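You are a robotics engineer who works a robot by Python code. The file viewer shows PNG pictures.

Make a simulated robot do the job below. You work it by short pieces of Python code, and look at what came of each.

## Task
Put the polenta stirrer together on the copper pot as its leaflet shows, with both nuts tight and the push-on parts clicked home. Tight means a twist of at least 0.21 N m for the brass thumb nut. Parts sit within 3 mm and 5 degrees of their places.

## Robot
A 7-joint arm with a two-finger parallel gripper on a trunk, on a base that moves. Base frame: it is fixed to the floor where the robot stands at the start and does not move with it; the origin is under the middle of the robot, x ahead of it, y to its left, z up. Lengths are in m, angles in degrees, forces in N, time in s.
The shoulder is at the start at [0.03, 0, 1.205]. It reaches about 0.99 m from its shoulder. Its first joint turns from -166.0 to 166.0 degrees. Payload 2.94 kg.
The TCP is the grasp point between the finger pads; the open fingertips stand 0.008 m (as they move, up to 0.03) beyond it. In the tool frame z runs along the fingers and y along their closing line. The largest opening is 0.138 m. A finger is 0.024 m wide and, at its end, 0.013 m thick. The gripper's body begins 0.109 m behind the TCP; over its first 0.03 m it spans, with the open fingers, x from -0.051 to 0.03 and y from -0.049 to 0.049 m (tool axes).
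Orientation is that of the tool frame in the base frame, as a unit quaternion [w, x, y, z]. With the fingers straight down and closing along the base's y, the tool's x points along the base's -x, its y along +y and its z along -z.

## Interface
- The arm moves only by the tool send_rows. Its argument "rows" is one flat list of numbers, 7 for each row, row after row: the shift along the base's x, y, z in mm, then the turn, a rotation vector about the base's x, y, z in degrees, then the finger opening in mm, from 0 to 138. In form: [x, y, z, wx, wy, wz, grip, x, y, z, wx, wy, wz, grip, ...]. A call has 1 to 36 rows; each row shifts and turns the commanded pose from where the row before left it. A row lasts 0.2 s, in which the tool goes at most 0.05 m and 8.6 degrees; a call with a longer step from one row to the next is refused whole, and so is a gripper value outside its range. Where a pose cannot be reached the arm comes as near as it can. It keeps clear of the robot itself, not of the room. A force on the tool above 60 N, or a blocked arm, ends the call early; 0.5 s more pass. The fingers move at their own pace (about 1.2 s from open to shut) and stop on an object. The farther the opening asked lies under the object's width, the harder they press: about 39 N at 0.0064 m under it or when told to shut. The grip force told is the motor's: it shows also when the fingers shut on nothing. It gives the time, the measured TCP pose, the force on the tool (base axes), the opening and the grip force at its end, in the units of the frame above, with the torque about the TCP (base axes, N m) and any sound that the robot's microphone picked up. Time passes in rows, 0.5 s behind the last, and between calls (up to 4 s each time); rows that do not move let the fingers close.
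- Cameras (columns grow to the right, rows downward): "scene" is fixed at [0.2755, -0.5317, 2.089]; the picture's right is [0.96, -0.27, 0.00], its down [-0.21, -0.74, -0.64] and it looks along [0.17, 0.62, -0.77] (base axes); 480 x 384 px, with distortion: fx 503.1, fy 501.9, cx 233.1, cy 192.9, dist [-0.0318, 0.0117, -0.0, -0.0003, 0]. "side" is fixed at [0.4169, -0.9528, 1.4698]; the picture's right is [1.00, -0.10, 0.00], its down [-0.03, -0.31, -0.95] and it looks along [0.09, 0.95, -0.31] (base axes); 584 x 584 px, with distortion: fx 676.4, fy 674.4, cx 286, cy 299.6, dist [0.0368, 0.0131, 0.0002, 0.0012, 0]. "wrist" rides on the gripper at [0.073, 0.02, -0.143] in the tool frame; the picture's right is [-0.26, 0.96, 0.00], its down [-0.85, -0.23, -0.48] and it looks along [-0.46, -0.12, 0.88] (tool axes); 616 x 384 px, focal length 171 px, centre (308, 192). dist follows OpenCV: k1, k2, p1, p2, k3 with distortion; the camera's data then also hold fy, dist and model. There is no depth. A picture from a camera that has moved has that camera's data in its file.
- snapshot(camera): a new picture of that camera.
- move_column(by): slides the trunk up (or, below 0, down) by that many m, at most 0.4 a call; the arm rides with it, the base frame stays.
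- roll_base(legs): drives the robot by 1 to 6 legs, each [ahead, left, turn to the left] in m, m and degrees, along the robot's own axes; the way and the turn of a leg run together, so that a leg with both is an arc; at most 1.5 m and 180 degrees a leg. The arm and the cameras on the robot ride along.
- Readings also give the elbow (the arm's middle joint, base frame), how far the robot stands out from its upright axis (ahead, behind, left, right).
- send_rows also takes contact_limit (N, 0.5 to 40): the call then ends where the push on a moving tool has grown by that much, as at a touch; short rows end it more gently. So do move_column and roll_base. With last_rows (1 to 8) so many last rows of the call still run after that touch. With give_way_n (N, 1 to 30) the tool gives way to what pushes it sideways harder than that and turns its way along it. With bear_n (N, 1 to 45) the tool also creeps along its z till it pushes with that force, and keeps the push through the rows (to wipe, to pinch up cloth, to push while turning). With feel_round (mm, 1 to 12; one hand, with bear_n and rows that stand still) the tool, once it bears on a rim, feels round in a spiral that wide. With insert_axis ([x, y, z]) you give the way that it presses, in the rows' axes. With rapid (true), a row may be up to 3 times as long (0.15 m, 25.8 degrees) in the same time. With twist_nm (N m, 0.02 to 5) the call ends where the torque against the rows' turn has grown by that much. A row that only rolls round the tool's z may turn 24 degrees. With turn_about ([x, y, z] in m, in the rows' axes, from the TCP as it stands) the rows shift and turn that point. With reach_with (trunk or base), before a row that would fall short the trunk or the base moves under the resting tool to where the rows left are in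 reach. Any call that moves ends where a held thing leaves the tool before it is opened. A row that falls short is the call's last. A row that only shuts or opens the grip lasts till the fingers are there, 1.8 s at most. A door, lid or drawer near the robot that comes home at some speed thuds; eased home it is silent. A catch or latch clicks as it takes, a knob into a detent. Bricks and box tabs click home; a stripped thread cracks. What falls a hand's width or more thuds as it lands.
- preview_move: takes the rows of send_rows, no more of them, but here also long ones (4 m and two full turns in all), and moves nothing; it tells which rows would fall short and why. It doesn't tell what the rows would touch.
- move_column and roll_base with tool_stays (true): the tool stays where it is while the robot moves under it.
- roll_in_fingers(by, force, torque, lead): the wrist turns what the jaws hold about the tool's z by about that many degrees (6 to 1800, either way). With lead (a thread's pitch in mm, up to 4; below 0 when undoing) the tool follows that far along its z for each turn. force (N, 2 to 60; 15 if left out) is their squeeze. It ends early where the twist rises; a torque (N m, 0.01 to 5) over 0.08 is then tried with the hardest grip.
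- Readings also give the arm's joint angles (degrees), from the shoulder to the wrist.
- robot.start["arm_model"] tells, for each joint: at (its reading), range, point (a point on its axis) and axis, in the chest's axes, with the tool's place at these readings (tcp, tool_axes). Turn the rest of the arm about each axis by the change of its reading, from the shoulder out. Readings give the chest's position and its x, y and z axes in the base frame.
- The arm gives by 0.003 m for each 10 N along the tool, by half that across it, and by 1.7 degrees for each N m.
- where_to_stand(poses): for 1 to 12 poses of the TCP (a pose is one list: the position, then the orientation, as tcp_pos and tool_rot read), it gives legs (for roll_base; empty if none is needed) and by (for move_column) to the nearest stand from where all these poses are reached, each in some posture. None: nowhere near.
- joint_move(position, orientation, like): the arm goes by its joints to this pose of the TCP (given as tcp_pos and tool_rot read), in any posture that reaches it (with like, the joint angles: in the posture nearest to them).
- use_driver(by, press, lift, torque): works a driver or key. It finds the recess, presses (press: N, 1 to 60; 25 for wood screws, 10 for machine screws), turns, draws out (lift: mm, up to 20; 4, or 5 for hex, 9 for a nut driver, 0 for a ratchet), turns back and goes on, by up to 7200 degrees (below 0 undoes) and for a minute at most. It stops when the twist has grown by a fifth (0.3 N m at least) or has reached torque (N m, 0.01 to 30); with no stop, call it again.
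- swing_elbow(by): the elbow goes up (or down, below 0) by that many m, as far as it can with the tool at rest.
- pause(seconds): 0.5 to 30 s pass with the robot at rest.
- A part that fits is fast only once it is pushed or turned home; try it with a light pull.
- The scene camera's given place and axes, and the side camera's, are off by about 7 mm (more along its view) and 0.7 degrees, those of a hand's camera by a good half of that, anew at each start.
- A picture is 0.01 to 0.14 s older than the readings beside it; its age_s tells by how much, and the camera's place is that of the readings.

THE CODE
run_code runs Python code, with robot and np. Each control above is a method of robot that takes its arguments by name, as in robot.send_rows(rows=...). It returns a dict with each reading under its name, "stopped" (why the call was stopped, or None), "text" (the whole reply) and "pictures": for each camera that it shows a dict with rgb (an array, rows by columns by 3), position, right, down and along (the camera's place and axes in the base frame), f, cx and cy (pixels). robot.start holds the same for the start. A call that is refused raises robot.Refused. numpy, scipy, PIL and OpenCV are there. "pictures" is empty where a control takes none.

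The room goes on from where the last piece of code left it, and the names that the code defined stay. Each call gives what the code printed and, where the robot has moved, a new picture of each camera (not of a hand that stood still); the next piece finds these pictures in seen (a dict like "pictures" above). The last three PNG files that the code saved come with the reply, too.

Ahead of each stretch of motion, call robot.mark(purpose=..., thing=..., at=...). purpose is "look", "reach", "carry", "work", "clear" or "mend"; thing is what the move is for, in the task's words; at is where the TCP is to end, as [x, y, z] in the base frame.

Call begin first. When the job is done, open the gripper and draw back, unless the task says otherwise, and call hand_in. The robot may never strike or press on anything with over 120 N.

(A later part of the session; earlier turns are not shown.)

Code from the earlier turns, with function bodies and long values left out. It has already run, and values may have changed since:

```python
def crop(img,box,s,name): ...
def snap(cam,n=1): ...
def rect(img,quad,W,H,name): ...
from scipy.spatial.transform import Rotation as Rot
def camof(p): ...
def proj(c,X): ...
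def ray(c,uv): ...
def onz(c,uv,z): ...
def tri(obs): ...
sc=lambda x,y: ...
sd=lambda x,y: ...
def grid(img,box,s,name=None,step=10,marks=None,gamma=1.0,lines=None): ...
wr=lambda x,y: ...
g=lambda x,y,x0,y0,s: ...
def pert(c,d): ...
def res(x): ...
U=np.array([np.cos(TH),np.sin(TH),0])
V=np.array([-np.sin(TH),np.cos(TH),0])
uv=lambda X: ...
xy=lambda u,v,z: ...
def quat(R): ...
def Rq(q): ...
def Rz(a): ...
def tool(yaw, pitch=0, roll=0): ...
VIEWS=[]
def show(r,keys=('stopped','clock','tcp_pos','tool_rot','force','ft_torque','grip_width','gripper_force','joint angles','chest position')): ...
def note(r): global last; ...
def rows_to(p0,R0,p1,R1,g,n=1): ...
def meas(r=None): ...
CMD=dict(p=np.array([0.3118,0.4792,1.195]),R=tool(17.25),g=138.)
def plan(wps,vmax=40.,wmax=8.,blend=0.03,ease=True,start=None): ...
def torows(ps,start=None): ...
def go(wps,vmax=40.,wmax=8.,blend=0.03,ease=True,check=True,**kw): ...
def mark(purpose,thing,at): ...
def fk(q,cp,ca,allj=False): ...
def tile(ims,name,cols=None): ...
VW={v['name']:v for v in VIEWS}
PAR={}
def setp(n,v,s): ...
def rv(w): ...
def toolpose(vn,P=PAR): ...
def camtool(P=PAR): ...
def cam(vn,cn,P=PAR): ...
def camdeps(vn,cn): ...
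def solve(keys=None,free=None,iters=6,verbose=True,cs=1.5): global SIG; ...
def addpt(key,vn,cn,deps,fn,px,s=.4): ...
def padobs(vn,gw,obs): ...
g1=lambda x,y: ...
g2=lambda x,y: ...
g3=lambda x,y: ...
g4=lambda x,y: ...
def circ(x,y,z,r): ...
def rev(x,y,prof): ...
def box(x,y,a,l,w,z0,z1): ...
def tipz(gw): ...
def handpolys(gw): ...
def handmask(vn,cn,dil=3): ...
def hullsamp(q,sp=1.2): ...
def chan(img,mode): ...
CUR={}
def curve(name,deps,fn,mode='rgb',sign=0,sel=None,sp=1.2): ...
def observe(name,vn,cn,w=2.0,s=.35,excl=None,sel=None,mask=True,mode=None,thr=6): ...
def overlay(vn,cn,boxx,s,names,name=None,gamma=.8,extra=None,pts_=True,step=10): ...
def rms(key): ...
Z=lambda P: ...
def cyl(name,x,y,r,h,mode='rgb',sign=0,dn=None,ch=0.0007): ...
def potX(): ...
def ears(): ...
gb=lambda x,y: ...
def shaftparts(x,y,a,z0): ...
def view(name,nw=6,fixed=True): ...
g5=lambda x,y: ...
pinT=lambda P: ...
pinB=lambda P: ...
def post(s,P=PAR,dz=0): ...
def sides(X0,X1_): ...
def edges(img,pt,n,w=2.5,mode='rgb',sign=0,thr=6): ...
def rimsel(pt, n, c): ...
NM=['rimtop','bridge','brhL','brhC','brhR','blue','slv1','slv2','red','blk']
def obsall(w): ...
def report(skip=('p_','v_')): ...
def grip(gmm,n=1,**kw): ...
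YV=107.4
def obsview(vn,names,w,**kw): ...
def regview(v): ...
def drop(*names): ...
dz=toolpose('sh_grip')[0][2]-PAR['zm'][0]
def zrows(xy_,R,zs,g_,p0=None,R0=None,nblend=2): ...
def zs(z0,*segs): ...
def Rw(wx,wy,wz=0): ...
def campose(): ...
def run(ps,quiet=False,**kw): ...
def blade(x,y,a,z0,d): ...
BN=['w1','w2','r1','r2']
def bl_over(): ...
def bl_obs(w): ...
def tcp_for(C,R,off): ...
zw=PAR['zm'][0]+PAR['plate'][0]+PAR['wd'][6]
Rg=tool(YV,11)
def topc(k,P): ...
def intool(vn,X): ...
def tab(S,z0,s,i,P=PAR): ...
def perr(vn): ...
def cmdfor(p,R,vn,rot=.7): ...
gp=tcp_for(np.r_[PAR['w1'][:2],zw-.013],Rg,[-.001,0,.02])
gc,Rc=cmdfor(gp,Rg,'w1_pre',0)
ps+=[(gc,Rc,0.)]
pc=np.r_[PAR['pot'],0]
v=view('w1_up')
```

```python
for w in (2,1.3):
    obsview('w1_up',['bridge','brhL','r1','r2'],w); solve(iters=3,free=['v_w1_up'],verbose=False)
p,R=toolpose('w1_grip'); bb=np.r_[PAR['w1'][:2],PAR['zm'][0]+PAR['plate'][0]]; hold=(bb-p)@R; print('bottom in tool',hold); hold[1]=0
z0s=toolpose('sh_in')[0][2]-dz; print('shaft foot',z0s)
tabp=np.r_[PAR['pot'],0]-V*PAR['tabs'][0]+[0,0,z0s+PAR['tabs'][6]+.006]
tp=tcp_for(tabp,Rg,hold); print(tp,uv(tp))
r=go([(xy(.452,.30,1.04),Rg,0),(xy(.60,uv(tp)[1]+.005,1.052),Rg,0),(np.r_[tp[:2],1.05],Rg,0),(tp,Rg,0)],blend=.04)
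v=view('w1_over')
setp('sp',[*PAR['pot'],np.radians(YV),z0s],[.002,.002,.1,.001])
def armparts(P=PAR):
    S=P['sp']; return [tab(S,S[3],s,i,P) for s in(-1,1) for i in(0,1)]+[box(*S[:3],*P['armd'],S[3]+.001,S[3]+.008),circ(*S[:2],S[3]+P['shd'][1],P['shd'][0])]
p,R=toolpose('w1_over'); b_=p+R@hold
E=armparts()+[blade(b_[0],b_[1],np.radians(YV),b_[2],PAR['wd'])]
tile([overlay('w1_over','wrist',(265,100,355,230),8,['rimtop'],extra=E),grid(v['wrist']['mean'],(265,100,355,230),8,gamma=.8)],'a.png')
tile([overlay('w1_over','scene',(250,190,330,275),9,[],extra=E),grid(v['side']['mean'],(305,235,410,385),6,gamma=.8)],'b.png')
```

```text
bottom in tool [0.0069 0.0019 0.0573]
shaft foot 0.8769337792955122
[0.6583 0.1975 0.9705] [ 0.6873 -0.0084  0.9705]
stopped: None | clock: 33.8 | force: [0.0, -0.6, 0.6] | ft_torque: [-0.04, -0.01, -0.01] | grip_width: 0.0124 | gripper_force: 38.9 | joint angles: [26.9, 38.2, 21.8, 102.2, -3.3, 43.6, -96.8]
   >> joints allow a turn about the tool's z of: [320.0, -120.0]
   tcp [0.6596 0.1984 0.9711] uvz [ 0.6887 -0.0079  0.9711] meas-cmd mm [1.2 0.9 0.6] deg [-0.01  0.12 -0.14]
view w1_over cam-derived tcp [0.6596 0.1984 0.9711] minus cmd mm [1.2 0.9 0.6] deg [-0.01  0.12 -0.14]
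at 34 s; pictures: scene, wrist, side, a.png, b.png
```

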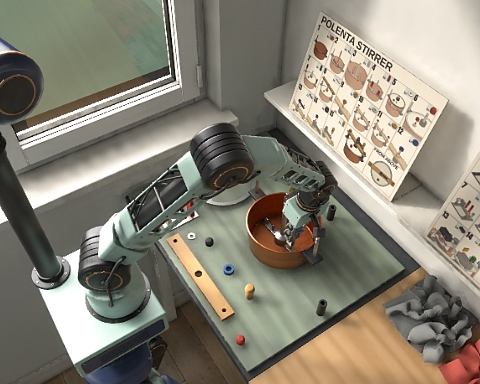

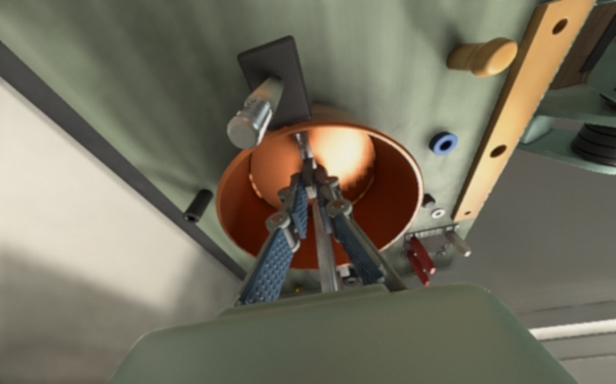

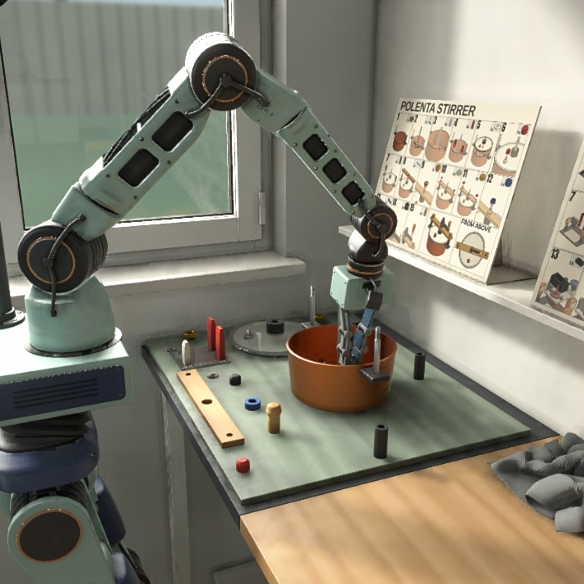

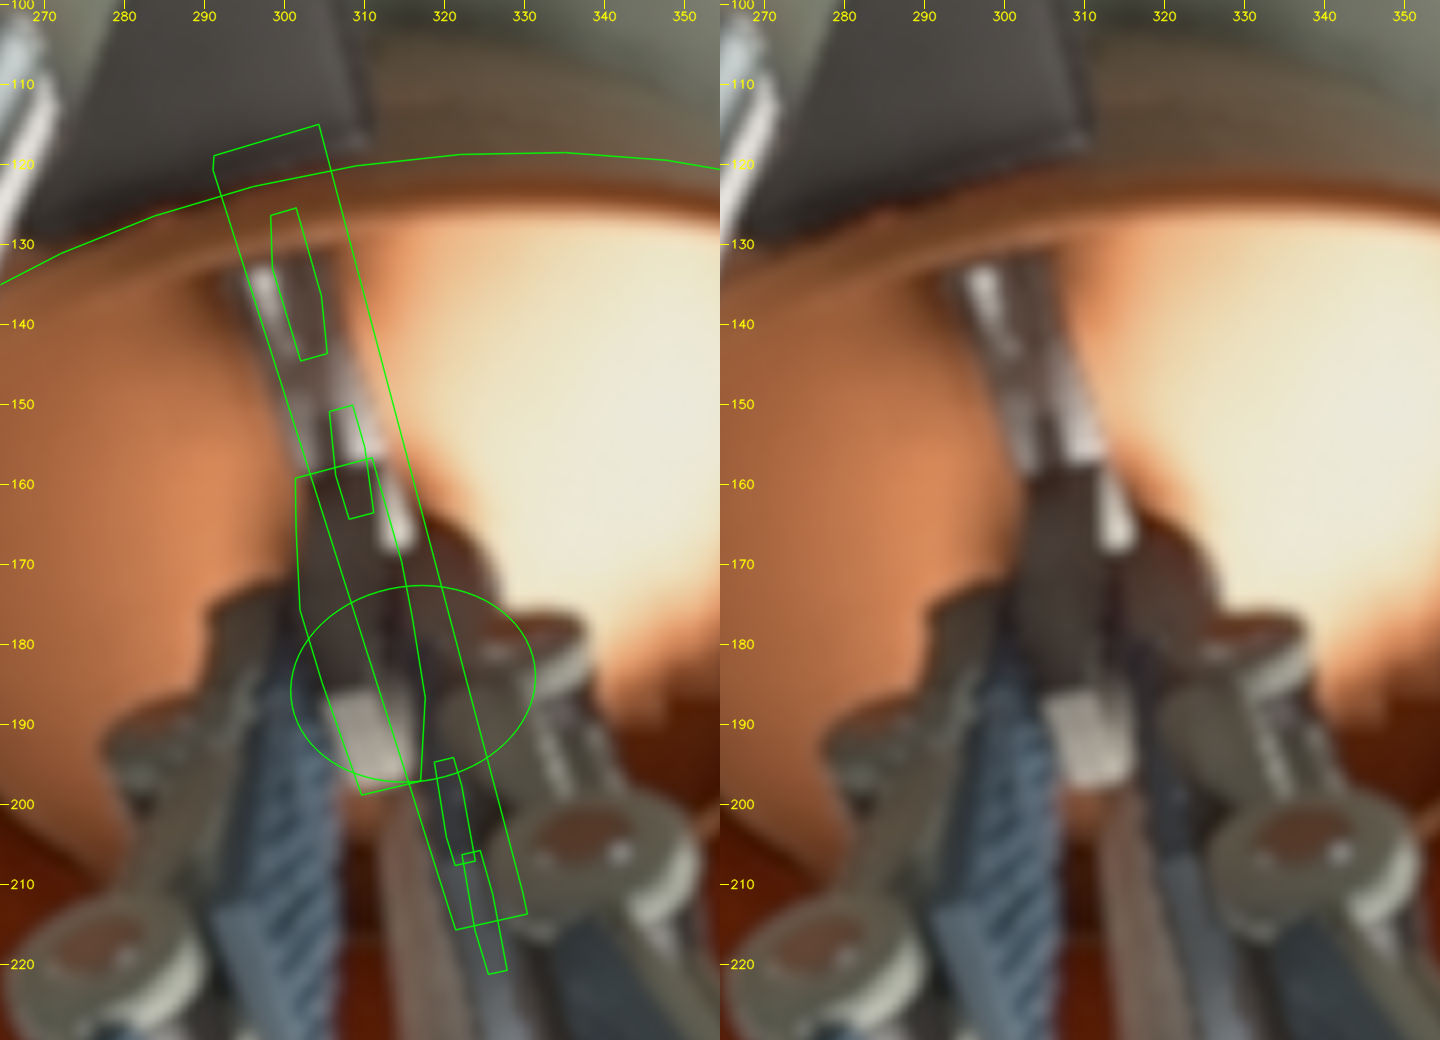

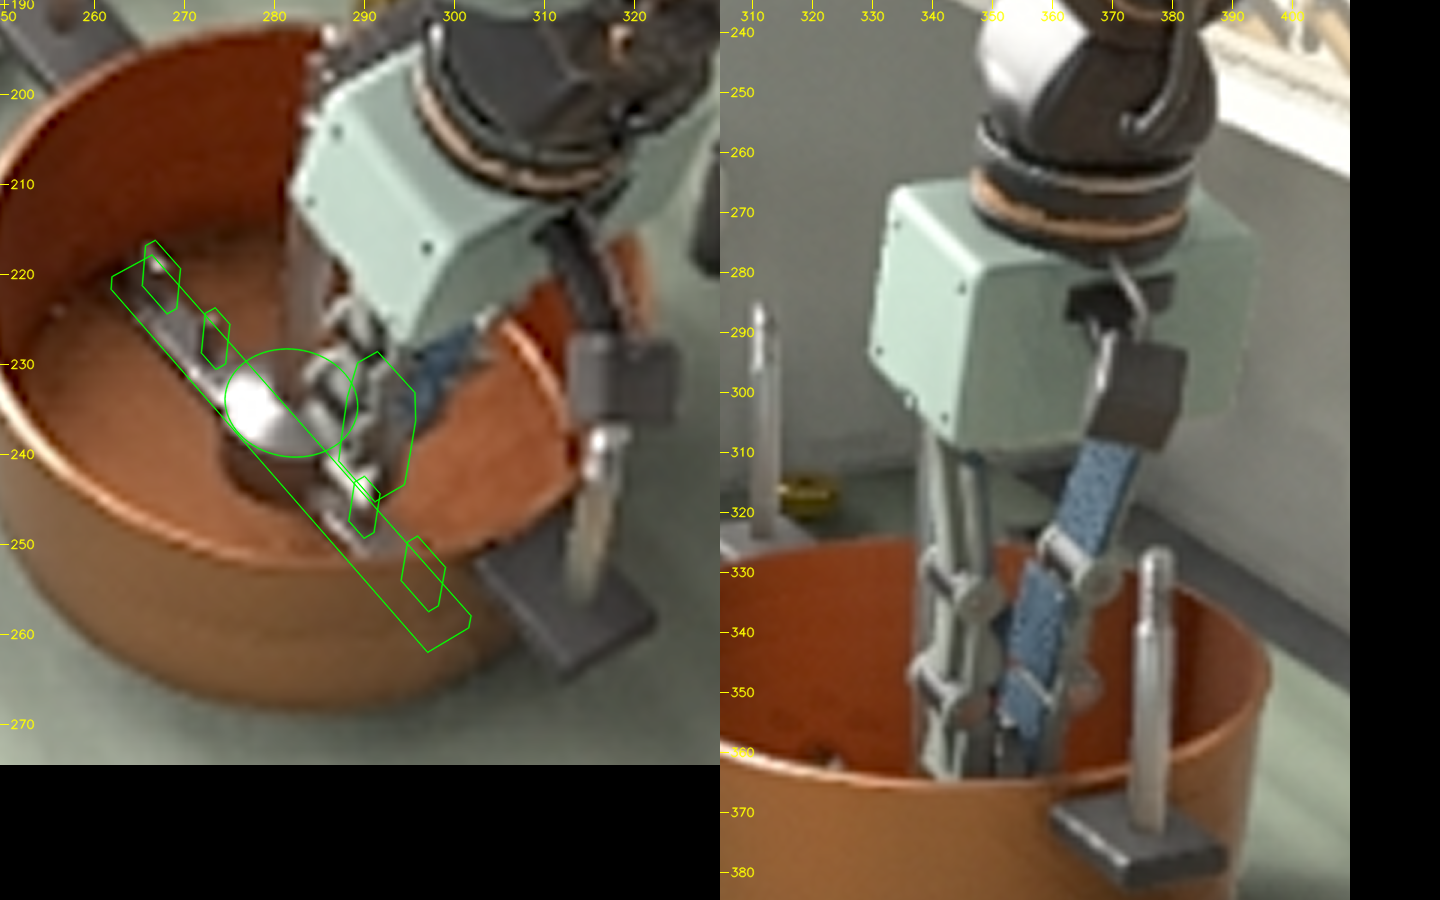

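```python
setp('postd',[.005,.004,.020,.1035],[.001,.001,.003,.003])  # shank r, thread r, thread length, ear top height
def postfn(s): return lambda P:rev(*post(s,P)[:2],[(P['postd'][0],Z(P)+P['postd'][3]+.004),(P['postd'][0],post(s,P)[2]-P['postd'][2])])
def ptopfn(s): return lambda P:circ(*post(s,P),P['postd'][1]-.0005)
setp('eard',[.133,.044,.034,.009],.005)
def earfn(s): return lambda P:box(*(P['pot']+s*P['eard'][0]*np.array([np.cos(P['pota'][0]),np.sin(P['pota'][0])])),P['pota'][0],P['eard'][1],P['eard'][2],Z(P)+P['postd'][3]-P['eard'][3],Z(P)+P['postd'][3])
for s,n in((1,'L'),(-1,'R')):
    dp=['pot','pota','posth','brd','zm','postd']
    curve('post'+n,dp,postfn(s),'rgb'); curve('ptop'+n,dp,ptopfn(s),'rgb'); curve('ear'+n,['pot','pota','zm','postd','eard'],earfn(s),'lum',1)
NN=NM+['postR','ptopR','earR','r1','r2','w2']
overlay('w1_over','wrist',(170,0,600,300),3.6,NN,'a.png');
tile([overlay('start','side',(355,320,400,390),12,['postR','ptopR','earR']),overlay('sh_in','wrist',(235,0,315,85),10,['postR','ptopR','earR'])],'b.png')
```

```text
at 34 s; pictures: a.png, b.png
```

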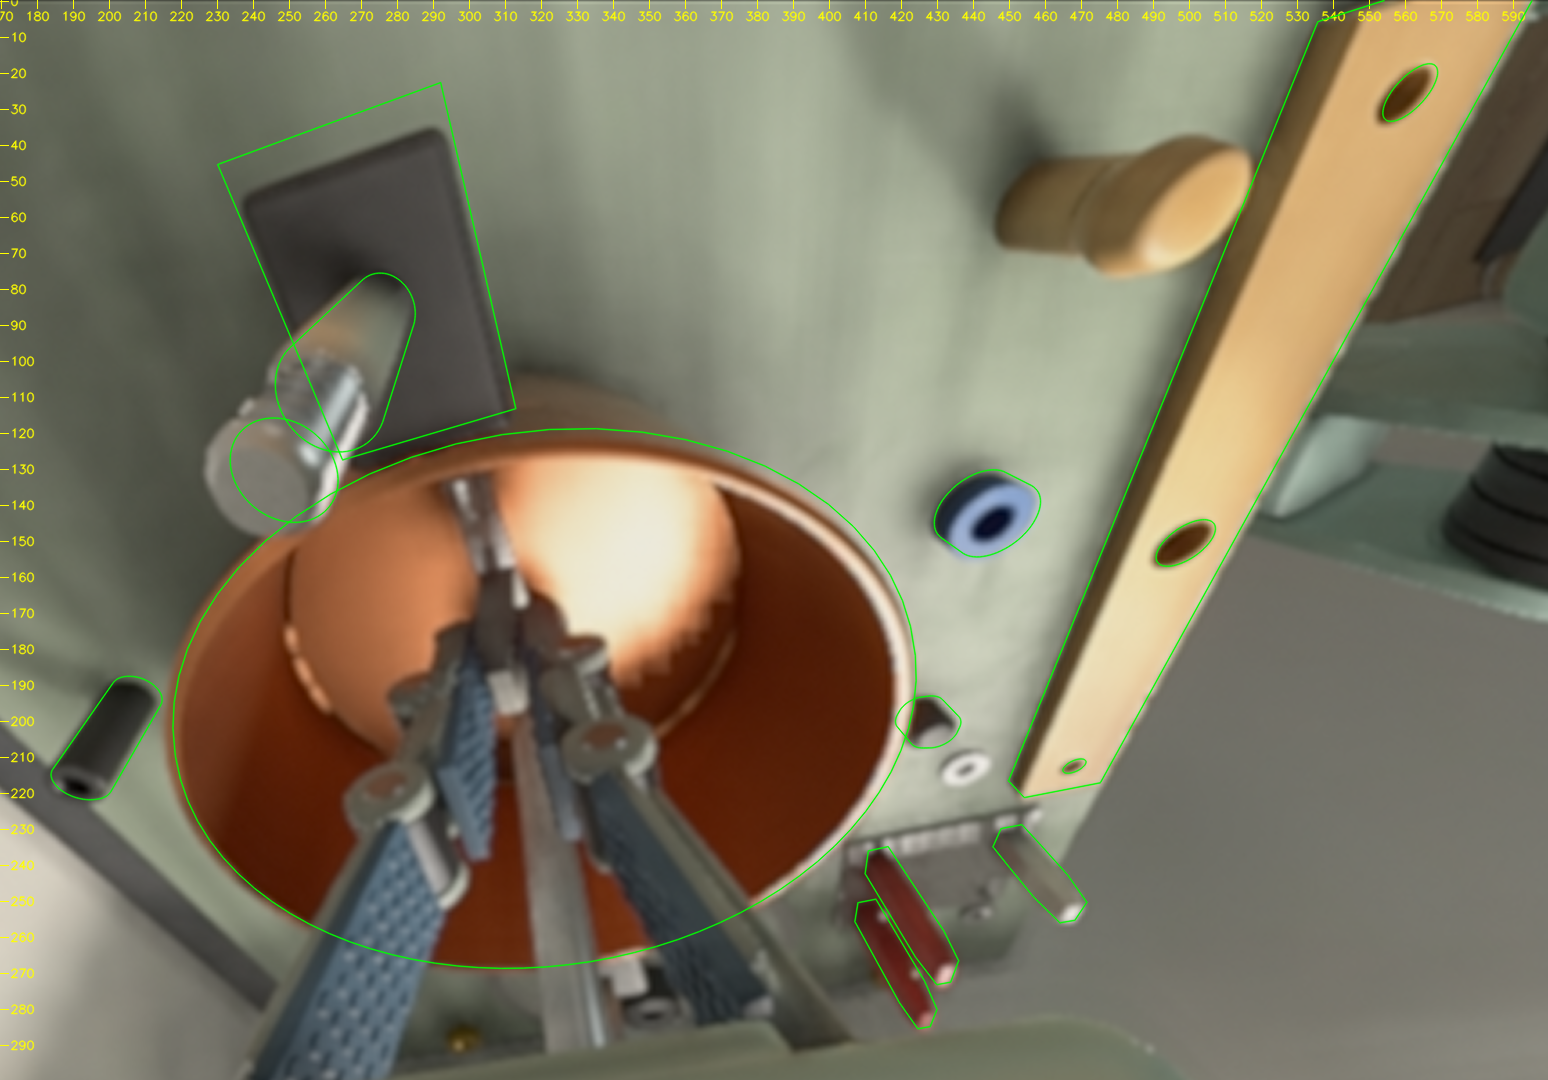

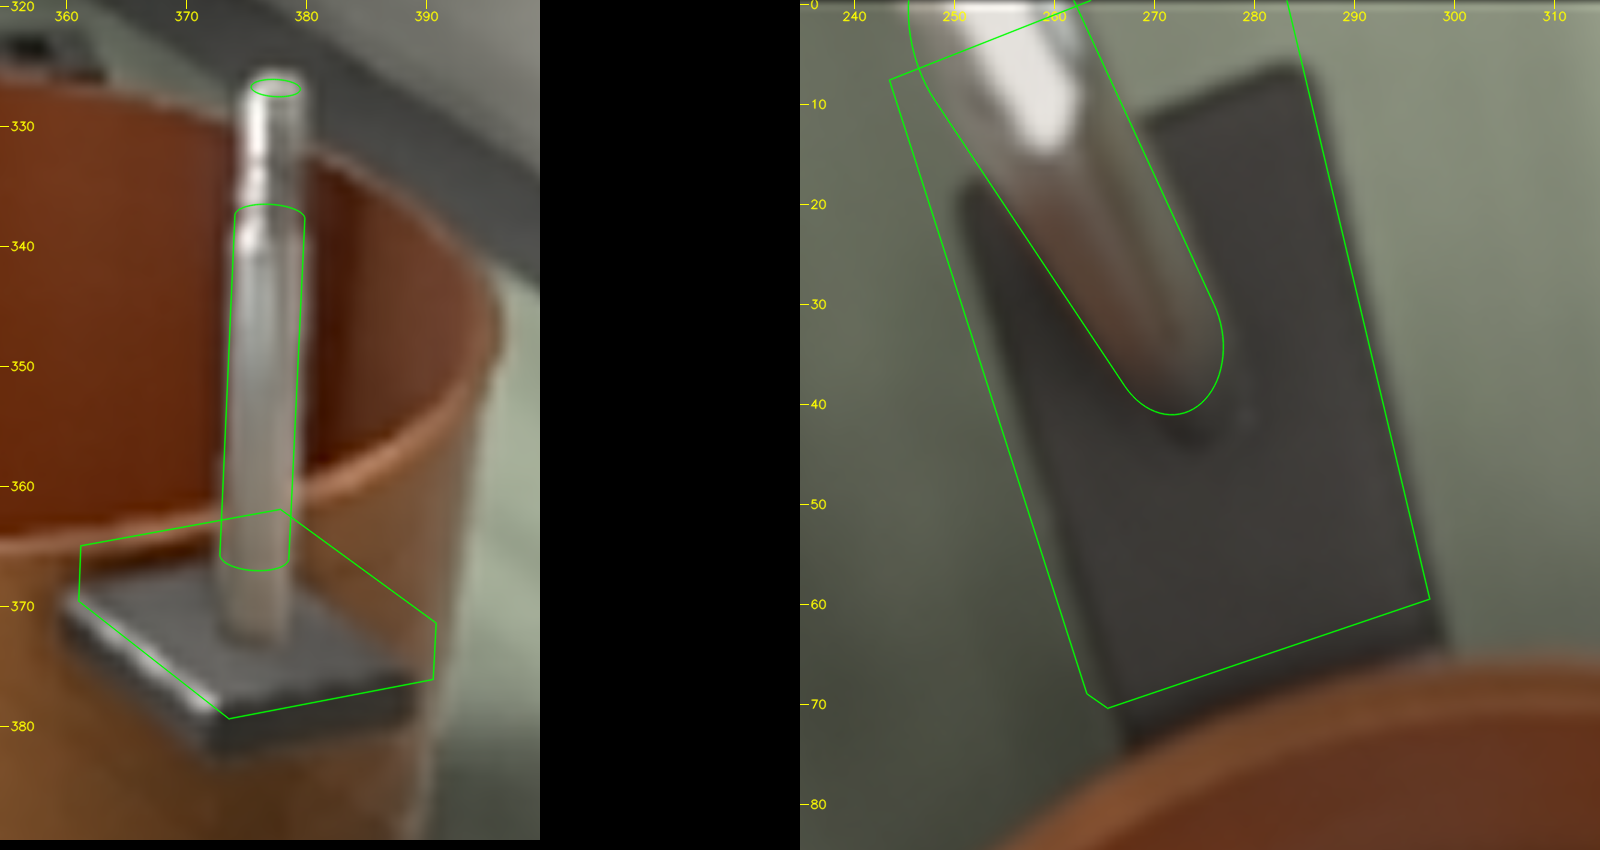

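```python
setp('postd',[.005,.004,.022,.0945],[.001,.001,.003,.003]); setp('eard',[.127,.046,.032,.008],[.004,.004,.004,.003]); PAR['posth'][0]=.182
def earsel(s):
    def f(pt,n,c):
        e=np.array([np.cos(PAR['pota'][0]),np.sin(PAR['pota'][0]),0])*s; X=np.r_[PAR['pot'],.965]+e*.127
        d=proj(c,X+e*.01)[0]-proj(c,X)[0]; d/=np.linalg.norm(d); return (n@d>-.45)&((pt-proj(c,X-e*.014)[0])@d>0)
    return f
CUR['earR']['sel']=earsel(-1); CUR['earL']['sel']=earsel(1)
def postX(s): return rev(*post(s)[:2],[(.0055,.965),(.0055,post(s)[2]+.001)])
def obspot(vn,w,sides_='LR'):
    for s,n in((1,'L'),(-1,'R')):
        if n not in sides_: continue
        observe('ear'+n,vn,'wrist',w,excl=[postX(s)])
for w in (3,2,1.3):
    for vn,sd_ in (('way1','L'),('way2','LR'),('sh_pre','R'),('sh_grip','R'),('sh_over','R'),('sh_in','R'),('w1_over','R')): obspot(vn,w,sd_)
    obsview('w1_over',[k for k in NM if k not in('blk',)],w)
    for s,n in((1,'L'),(-1,'R')):
        observe('post'+n,'start','side',w,sel=sides(post(s),post(s,dz=-.05)),s=.4)
    if w==3: addpt(('pt','postR','w1_over'),'w1_over','wrist',['pot','pota','posth','brd','zm'],lambda P:post(-1,P),(242.3,132.3),1.2)
    solve(iters=3)
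for k in('he','wf','v_w1_over','pot','pota','posth','postd','eard','potd','zm','brd','side','scene'): print(k,PAR[k],SIG[k])
overlay('w1_over','wrist',(170,0,600,300),3.6,NN,'a.png');
p,R=toolpose('w1_over'); b_=p+R@hold; PAR['sp'][:2]=PAR['pot']
E=armparts()+[blade(b_[0],b_[1],np.radians(YV),b_[2],PAR['wd'])]
tile([overlay('w1_over','wrist',(285,125,330,205),14,[],extra=E,step=5),grid(v['wrist']['mean'],(285,125,330,205),14,gamma=.7,step=5)],'b.png')
```

```text
solve: n 259 res 7087 mean cost 0.136 iters 3
solve: n 259 res 7197 mean cost 0.124 iters 3
solve: n 259 res 7161 mean cost 0.122 iters 3
he [ 0.0029 -0.0032  0.0009  0.0017 -0.0027  0.0024] [0.0005 0.0005 0.0006 0.0002 0.0001 0.0005]
wf [0.0012] [0.0007]
v_w1_over [ 0.0001  0.0014  0.0007 -0.0011 -0.     -0.0012] [0.0006 0.0006 0.0004 0.0002 0.0002 0.0002]
pot [0.6454 0.2393] [0.0002 0.0002]
pota [1.8704] [0.0007]
posth [0.1808] [0.0005]
postd [0.0052 0.004  0.022  0.092 ] [0.0001 0.001  0.003  0.0003]
eard [0.1284 0.0467 0.0353 0.0054] [0.0018 0.0036 0.0001 0.0004]
potd [0.1063 0.1003 0.097 ] [0.0001 0.0002 0.02  ]
zm [0.8719] [0.0005]
brd [0.2991 0.0346 0.0122 0.1322 0.0099 0.0055] [0.0009 0.0008 0.0001 0.0001 0.     0.    ]
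side [ 0.006  -0.0072 -0.0003 -0.0014 -0.003  -0.0003] [0.0006 0.0007 0.0005 0.001  0.0009 0.0009]
scene [-0.0001 -0.001  -0.0021  0.0052  0.0026  0.0057] [0.0013 0.001  0.0007 0.0016 0.0016 0.0015]
at 34 s; pictures: a.png, b.png
```

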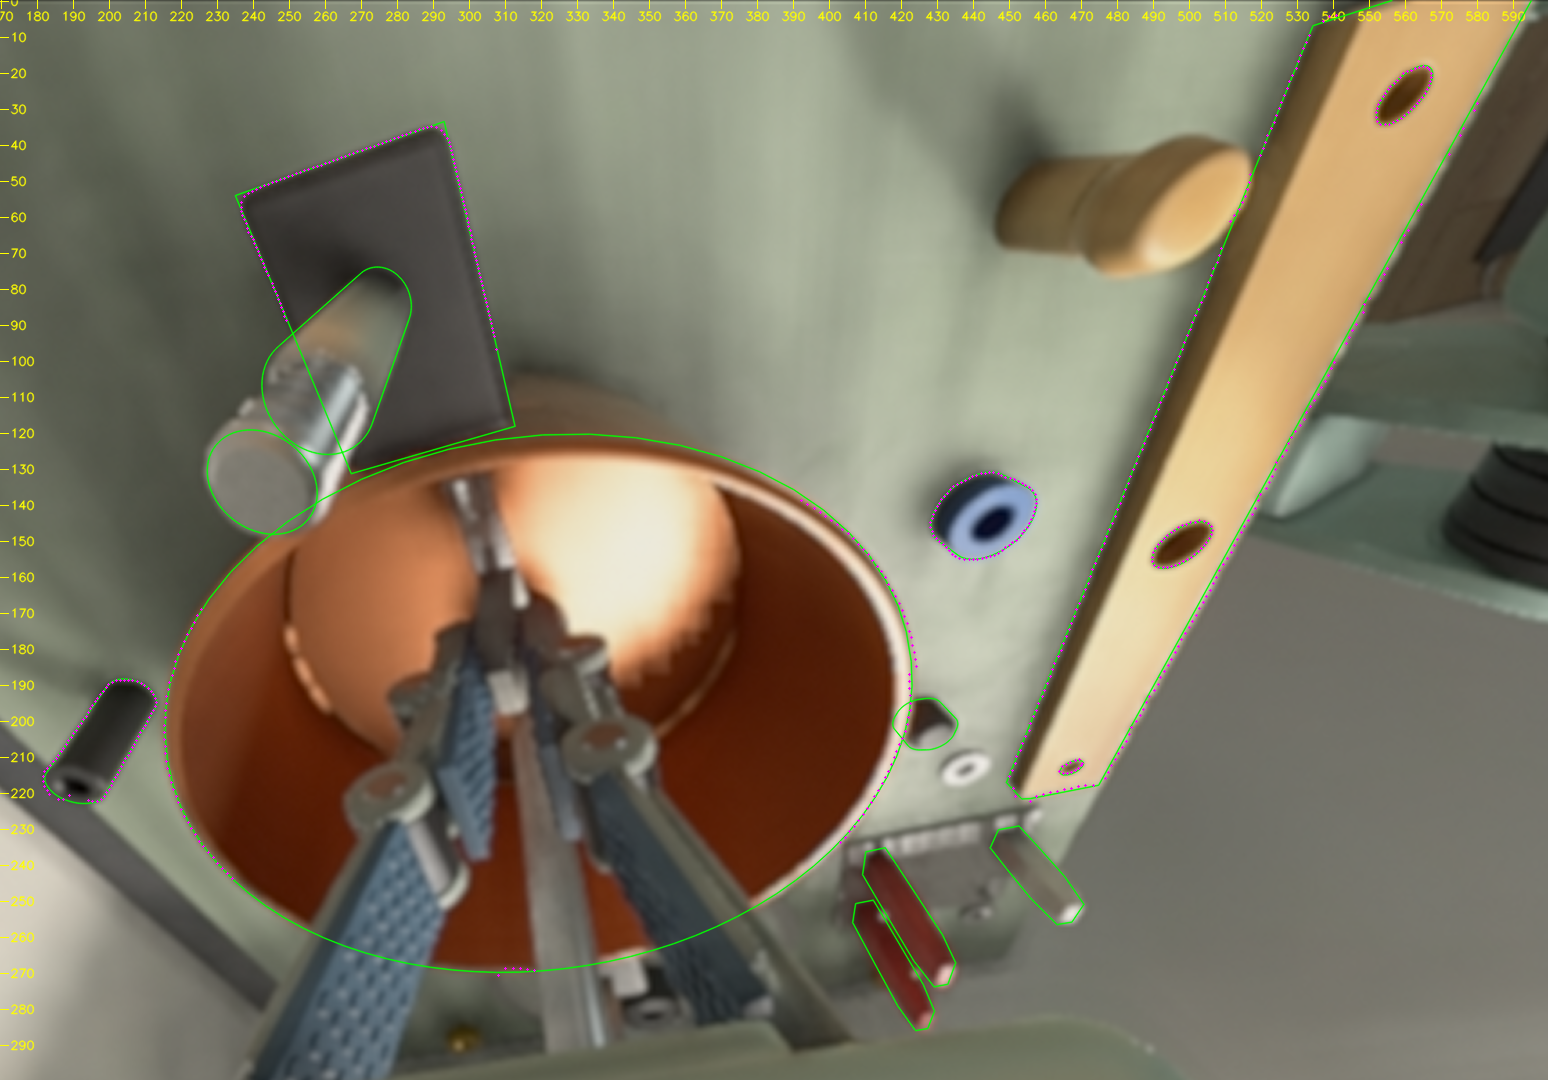

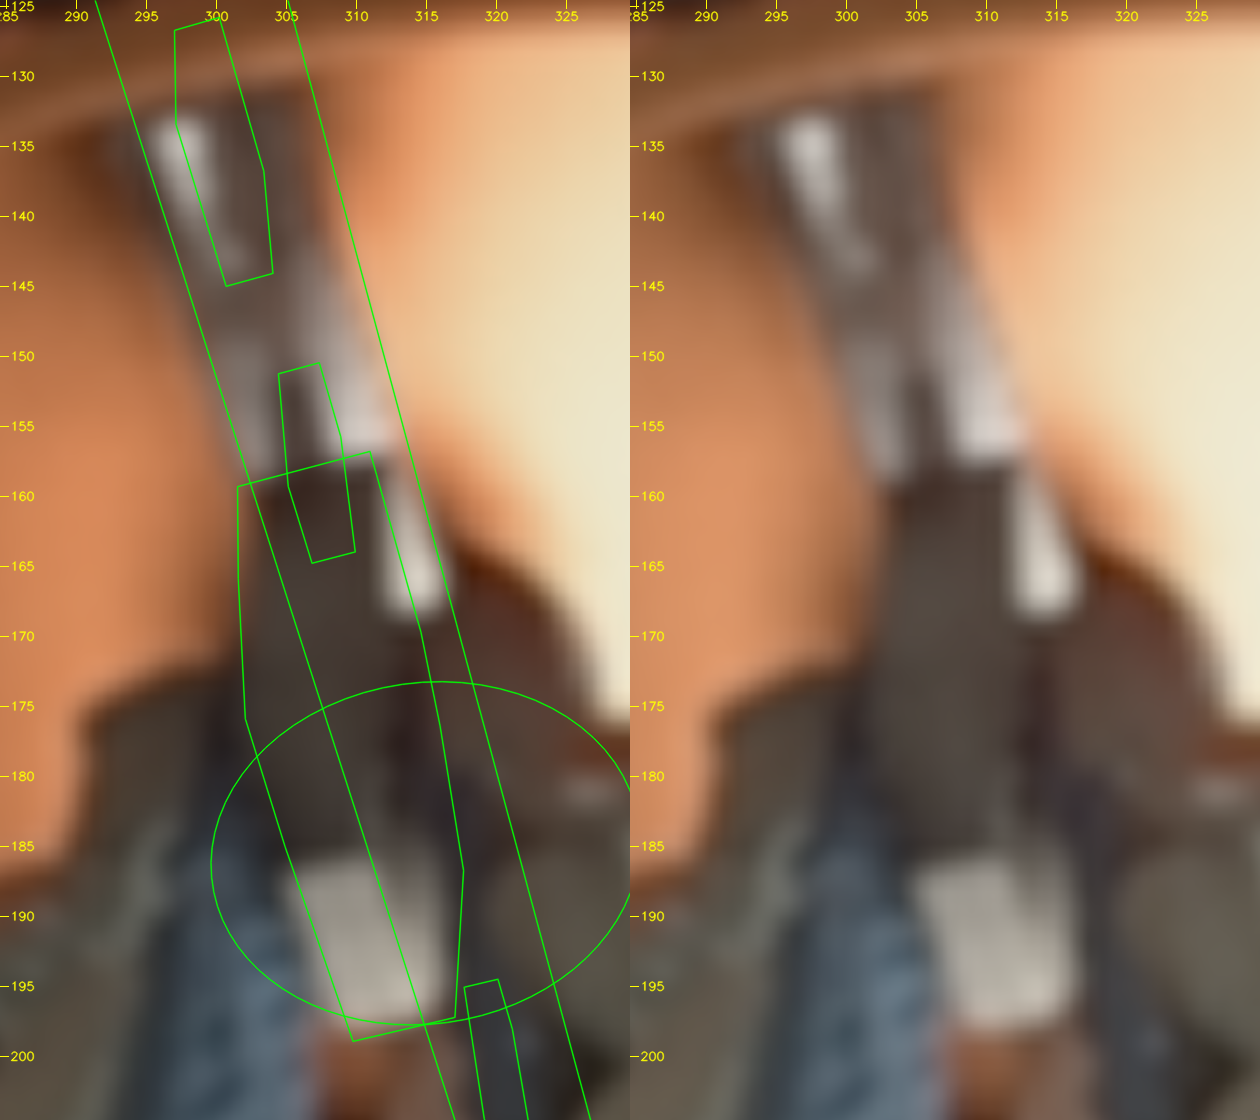

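```python
c=cam('w1_over','wrist'); p,R=toolpose('w1_over'); zb=(p+R@hold)[2]; print('tool',uv(p),'blade bottom z',zb)
bn=onz(c,(307.5,158.2),zb); tn=onz(c,(308.0,186.3),zb+.051); tc=onz(c,(309.7,191.8),zb+.051)
print('bottom near edge',uv(bn),'top near edge',uv(tn),'top centre',uv(tc))
za=z0s+.008
for px in ((307.0,157),(303.0,145),(299.5,135),(305.3,151.3)): print('arm line',uv(onz(c,px,za)))
for px in ((297.7,134.5),(300.8,143)): print('outer tab top',uv(onz(c,px,z0s+.03)))
print('pot',uv(np.r_[PAR['pot'],0]))
# the same blade in the side picture at the stand
cD=cam('w1_up','side'); p2,R2=toolpose('w1_up'); b2=p2+R2@hold
tile([overlay('w1_up','side',(160,300,200,350),14,[],extra=[blade(b2[0],b2[1],np.radians(YV),b2[2],PAR['wd'])],step=5),grid(VW['w1_up']['side']['mean'],(160,300,200,350),14,gamma=.8,step=5)],'a.png')
```

```text
tool [ 0.6874 -0.0075  0.97  ] blade bottom z 0.912443974275754
bottom near edge [ 0.6858 -0.0119  0.9124] top near edge [ 0.6887 -0.0097  0.9634] top centre [ 0.6888 -0.0026  0.9634]
arm line [0.6883 0.0008 0.8849]
arm line [ 0.6889 -0.0173  0.8849]
arm line [ 0.6894 -0.0311  0.8849]
arm line [ 0.6883 -0.008   0.8849]
outer tab top [ 0.6892 -0.0402  0.9069]
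outer tab top [ 0.6886 -0.0298  0.9069]
pot [0.6875 0.0354 0.    ]
at 34 s; pictures: a.png
```

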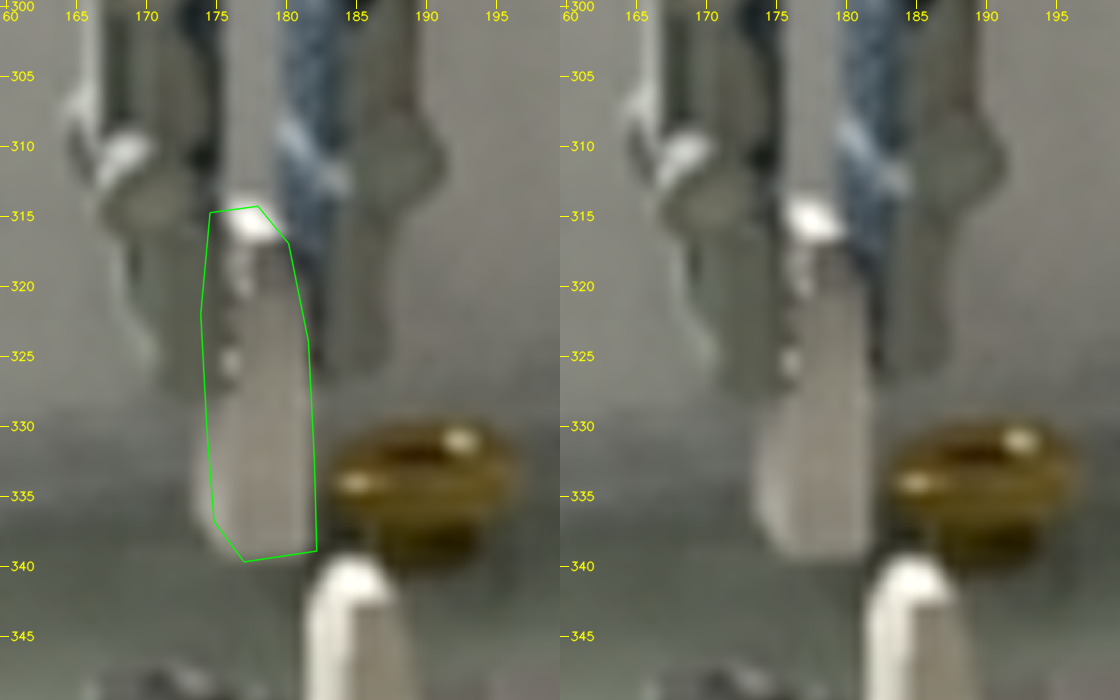

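```python
def pivot(Xnow,Xdes,dR,vn):
    """new commanded pose so that the held point Xnow (as measured in view vn) goes to Xdes with turn dR"""
    p,R=toolpose(vn); pn=np.array(Xdes)+dR@(p-np.array(Xnow)); c_=VW[vn]['cmd']; return c_['p']+(pn-p),dR@c_['R']
def Ruv(au,av,az=0): return Rot.from_rotvec(np.radians(au*U+av*V+np.array([0,0,az]))).as_matrix()
pn,Rn=pivot(xy(.6858,-.0030,.9124),xy(.6883,-.0043,.9124),Ruv(0,-3.0,.6),'w1_over'); print(uv(pn),uv(CMD['p']))
z=pn[2]
ps=zrows(pn,Rn,[z,z-.001]+zs(z-.001,(z-.010,.0018),(z-.022,.003),(z-.031,.0015)),0)
r=run(ps,contact_limit=6)
v=view('w1_in')
tile([grid(v['wrist']['mean'],(275,115,345,215),9,gamma=.7,step=5),grid(v['side']['mean'],(305,255,410,385),7,gamma=.8)],'a.png')
```

```text
[ 0.6868 -0.0097  0.9705] [ 0.6873 -0.0084  0.9705]
stopped: stopped in row 17: the force on the tool changed by as much as was asked; the commanded pose now lies on the row's line, as far along as the tool got | clock: 37.7 | force: [-1.0, 0.2, -0.1] | ft_torque: [0.05, -0.09, 0.0] | grip_width: 0.0124 | gripper_force: 38.6 | joint angles: [27.9, 39.8, 22.0, 105.7, -3.9, 35.9, -98.6]
   >> joints allow a turn about the tool's z of: [320.0, -120.0] / heard: snap / stopped in row 17: the force on the tool changed by as much as was asked; the commanded pose now lies on the row's line, as far along as the tool got
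   tcp [0.6577 0.1994 0.9439] uvz [ 0.6873 -0.0064  0.9439] meas-cmd mm [-0.5  3.3  0. ] deg [ 0.17 -0.1  -0.23]
view w1_in cam-derived tcp [0.6577 0.1994 0.9439] minus cmd mm [-0.5  3.3  0. ] deg [ 0.17 -0.1  -0.23]
at 38 s; pictures: scene, wrist, side, a.png
```

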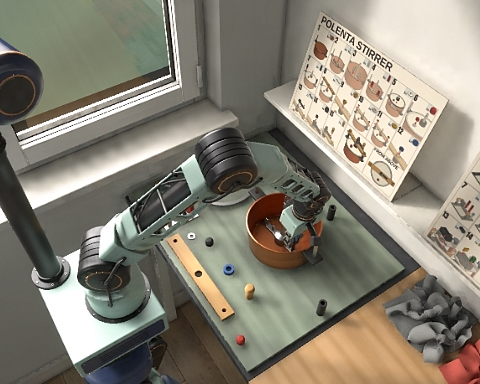

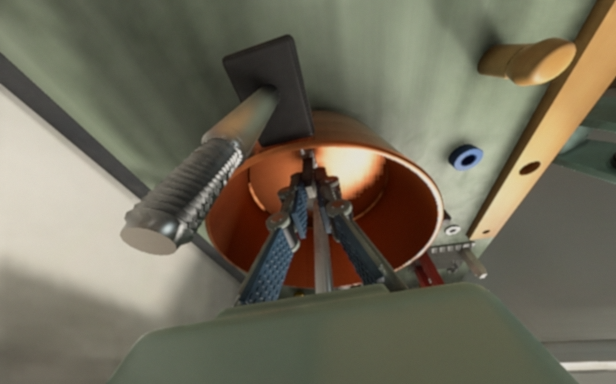

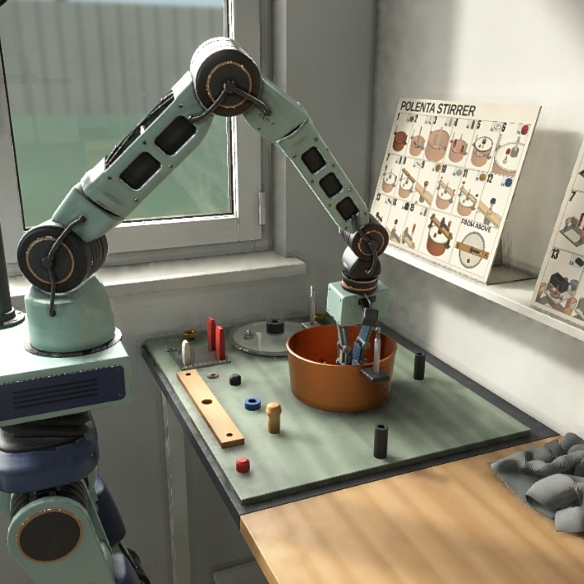

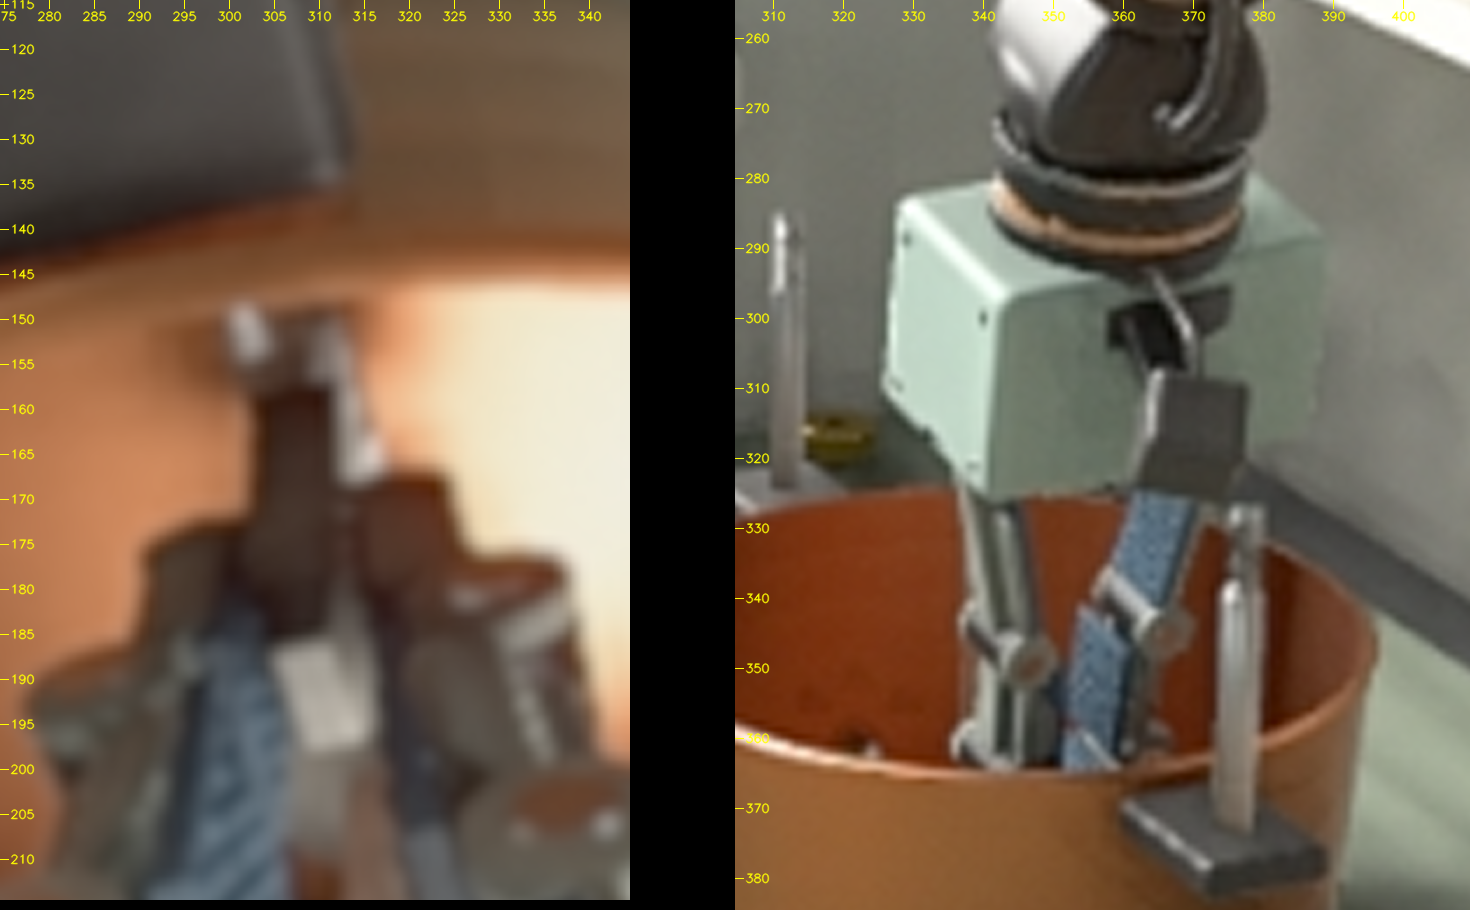

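```python
def pull(d=.0025,n=2,hold_=3,**kw):
    p=CMD['p'].copy(); R=CMD['R'].copy(); g_=CMD['g']
    return run([(p+[0,0,d*(i+1)/n],R,g_) for i in range(n)]+[(p+[0,0,d],R,g_)]*hold_,**kw)
mark('work','white blade',CMD['p']+[0,0,.0025])
r=pull()
```

```text
stopped: None | clock: 38.8 | force: [-0.1, 1.5, -2.8] | ft_torque: [-0.08, -0.1, -0.05] | grip_width: 0.0124 | gripper_force: 39.0 | joint angles: [27.7, 39.6, 21.8, 105.6, -4.0, 36.1, -98.3]
   >> mean force: [0.15, 0.5, -3.57] / joints allow a turn about the tool's z of: [320.0, -120.0]
   tcp [0.6574 0.1982 0.9441] uvz [ 0.6866 -0.0074  0.9441] meas-cmd mm [-0.8  2.1 -2.3] deg [-0.05 -0.03 -0.26]
at 39 s; pictures: scene, wrist, side
```

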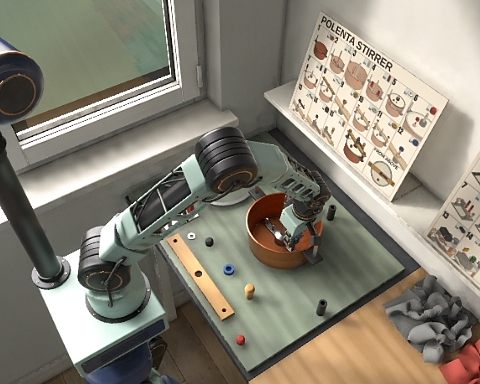

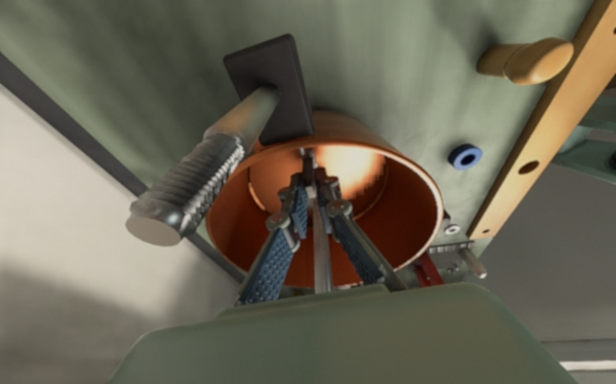

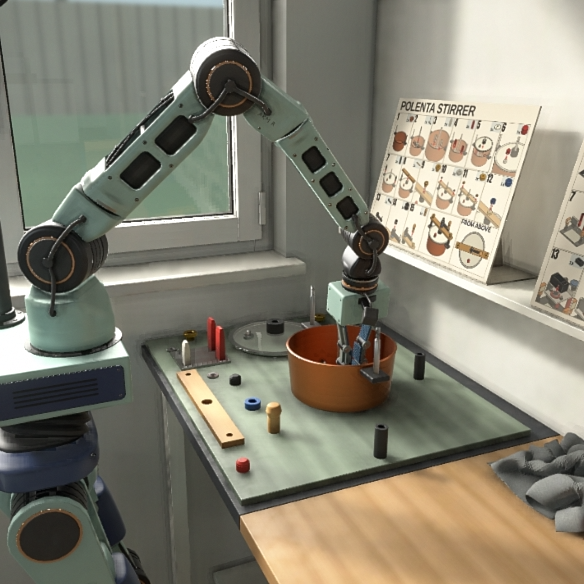

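```python
zw=PAR['zm'][0]+PAR['plate'][0]+PAR['wd'][6]; zr=PAR['zm'][0]+PAR['plate'][0]+PAR['rd'][6]
Rg2=tool(YV-180,11); gp=tcp_for(np.r_[PAR['w2'][:2],zw-.015],Rg2,[-.001,0,.02]); print(zw,uv(gp))
p=CMD['p'].copy(); R=CMD['R'].copy()
mark('clear','white blade',p+[0,0,.1])
r=run([(p-[0,0,.001],R,26.)])
mark('reach','second white blade',gp)
r=go([(p+[0,0,.09],R,26),(xy(.61,.0,1.06),tool(85,10),28),(xy(.52,.14,1.05),tool(17.4,6),28),(gp+[0,0,.075],Rg2,28),(gp,Rg2,28)],wmax=8.3,blend=.035)
v=view('w2_at')
tile([overlay('w2_at','wrist',(265,110,355,230),8,['w2','r1','r2']),grid(v['wrist']['mean'],(265,110,355,230),8,gamma=.8,step=5)],'a.png')
```

```text
0.9296575969556748 [0.4395 0.2719 0.9341]
stopped: None | clock: 39.5 | force: [0.1, -0.1, -0.3] | ft_torque: [-0.01, 0.01, -0.01] | grip_width: 0.0261 | gripper_force: 0.1 | joint angles: [27.8, 39.5, 21.9, 105.6, -4.0, 36.2, -98.3]
   >> joints allow a turn about the tool's z of: [320.0, -120.0]
   tcp [0.6585 0.1965 0.9457] uvz [ 0.6871 -0.0094  0.9457] meas-cmd mm [0.2 0.4 0.3] deg [-0.04 -0.01 -0.21]
stopped: None | clock: 45.6 | force: [-0.5, -0.8, 0.4] | ft_torque: [0.01, 0.01, 0.02] | grip_width: 0.0281 | gripper_force: 0.1 | joint angles: [-40.8, 29.4, 11.5, 126.6, -22.1, 35.3, 160.5]
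   >> joints allow a turn about the tool's z of: [80.0, -360.0]
   tcp [0.336  0.3906 0.9345] uvz [0.4374 0.2722 0.9345] meas-cmd mm [-2.1 -0.3  0.4] deg [ 0.09 -0.05 -0.15]
view w2_at cam-derived tcp [0.336  0.3906 0.9345] minus cmd mm [-2.1 -0.3  0.4] deg [ 0.09 -0.05 -0.15]
at 46 s; pictures: scene, wrist, side, a.png
```

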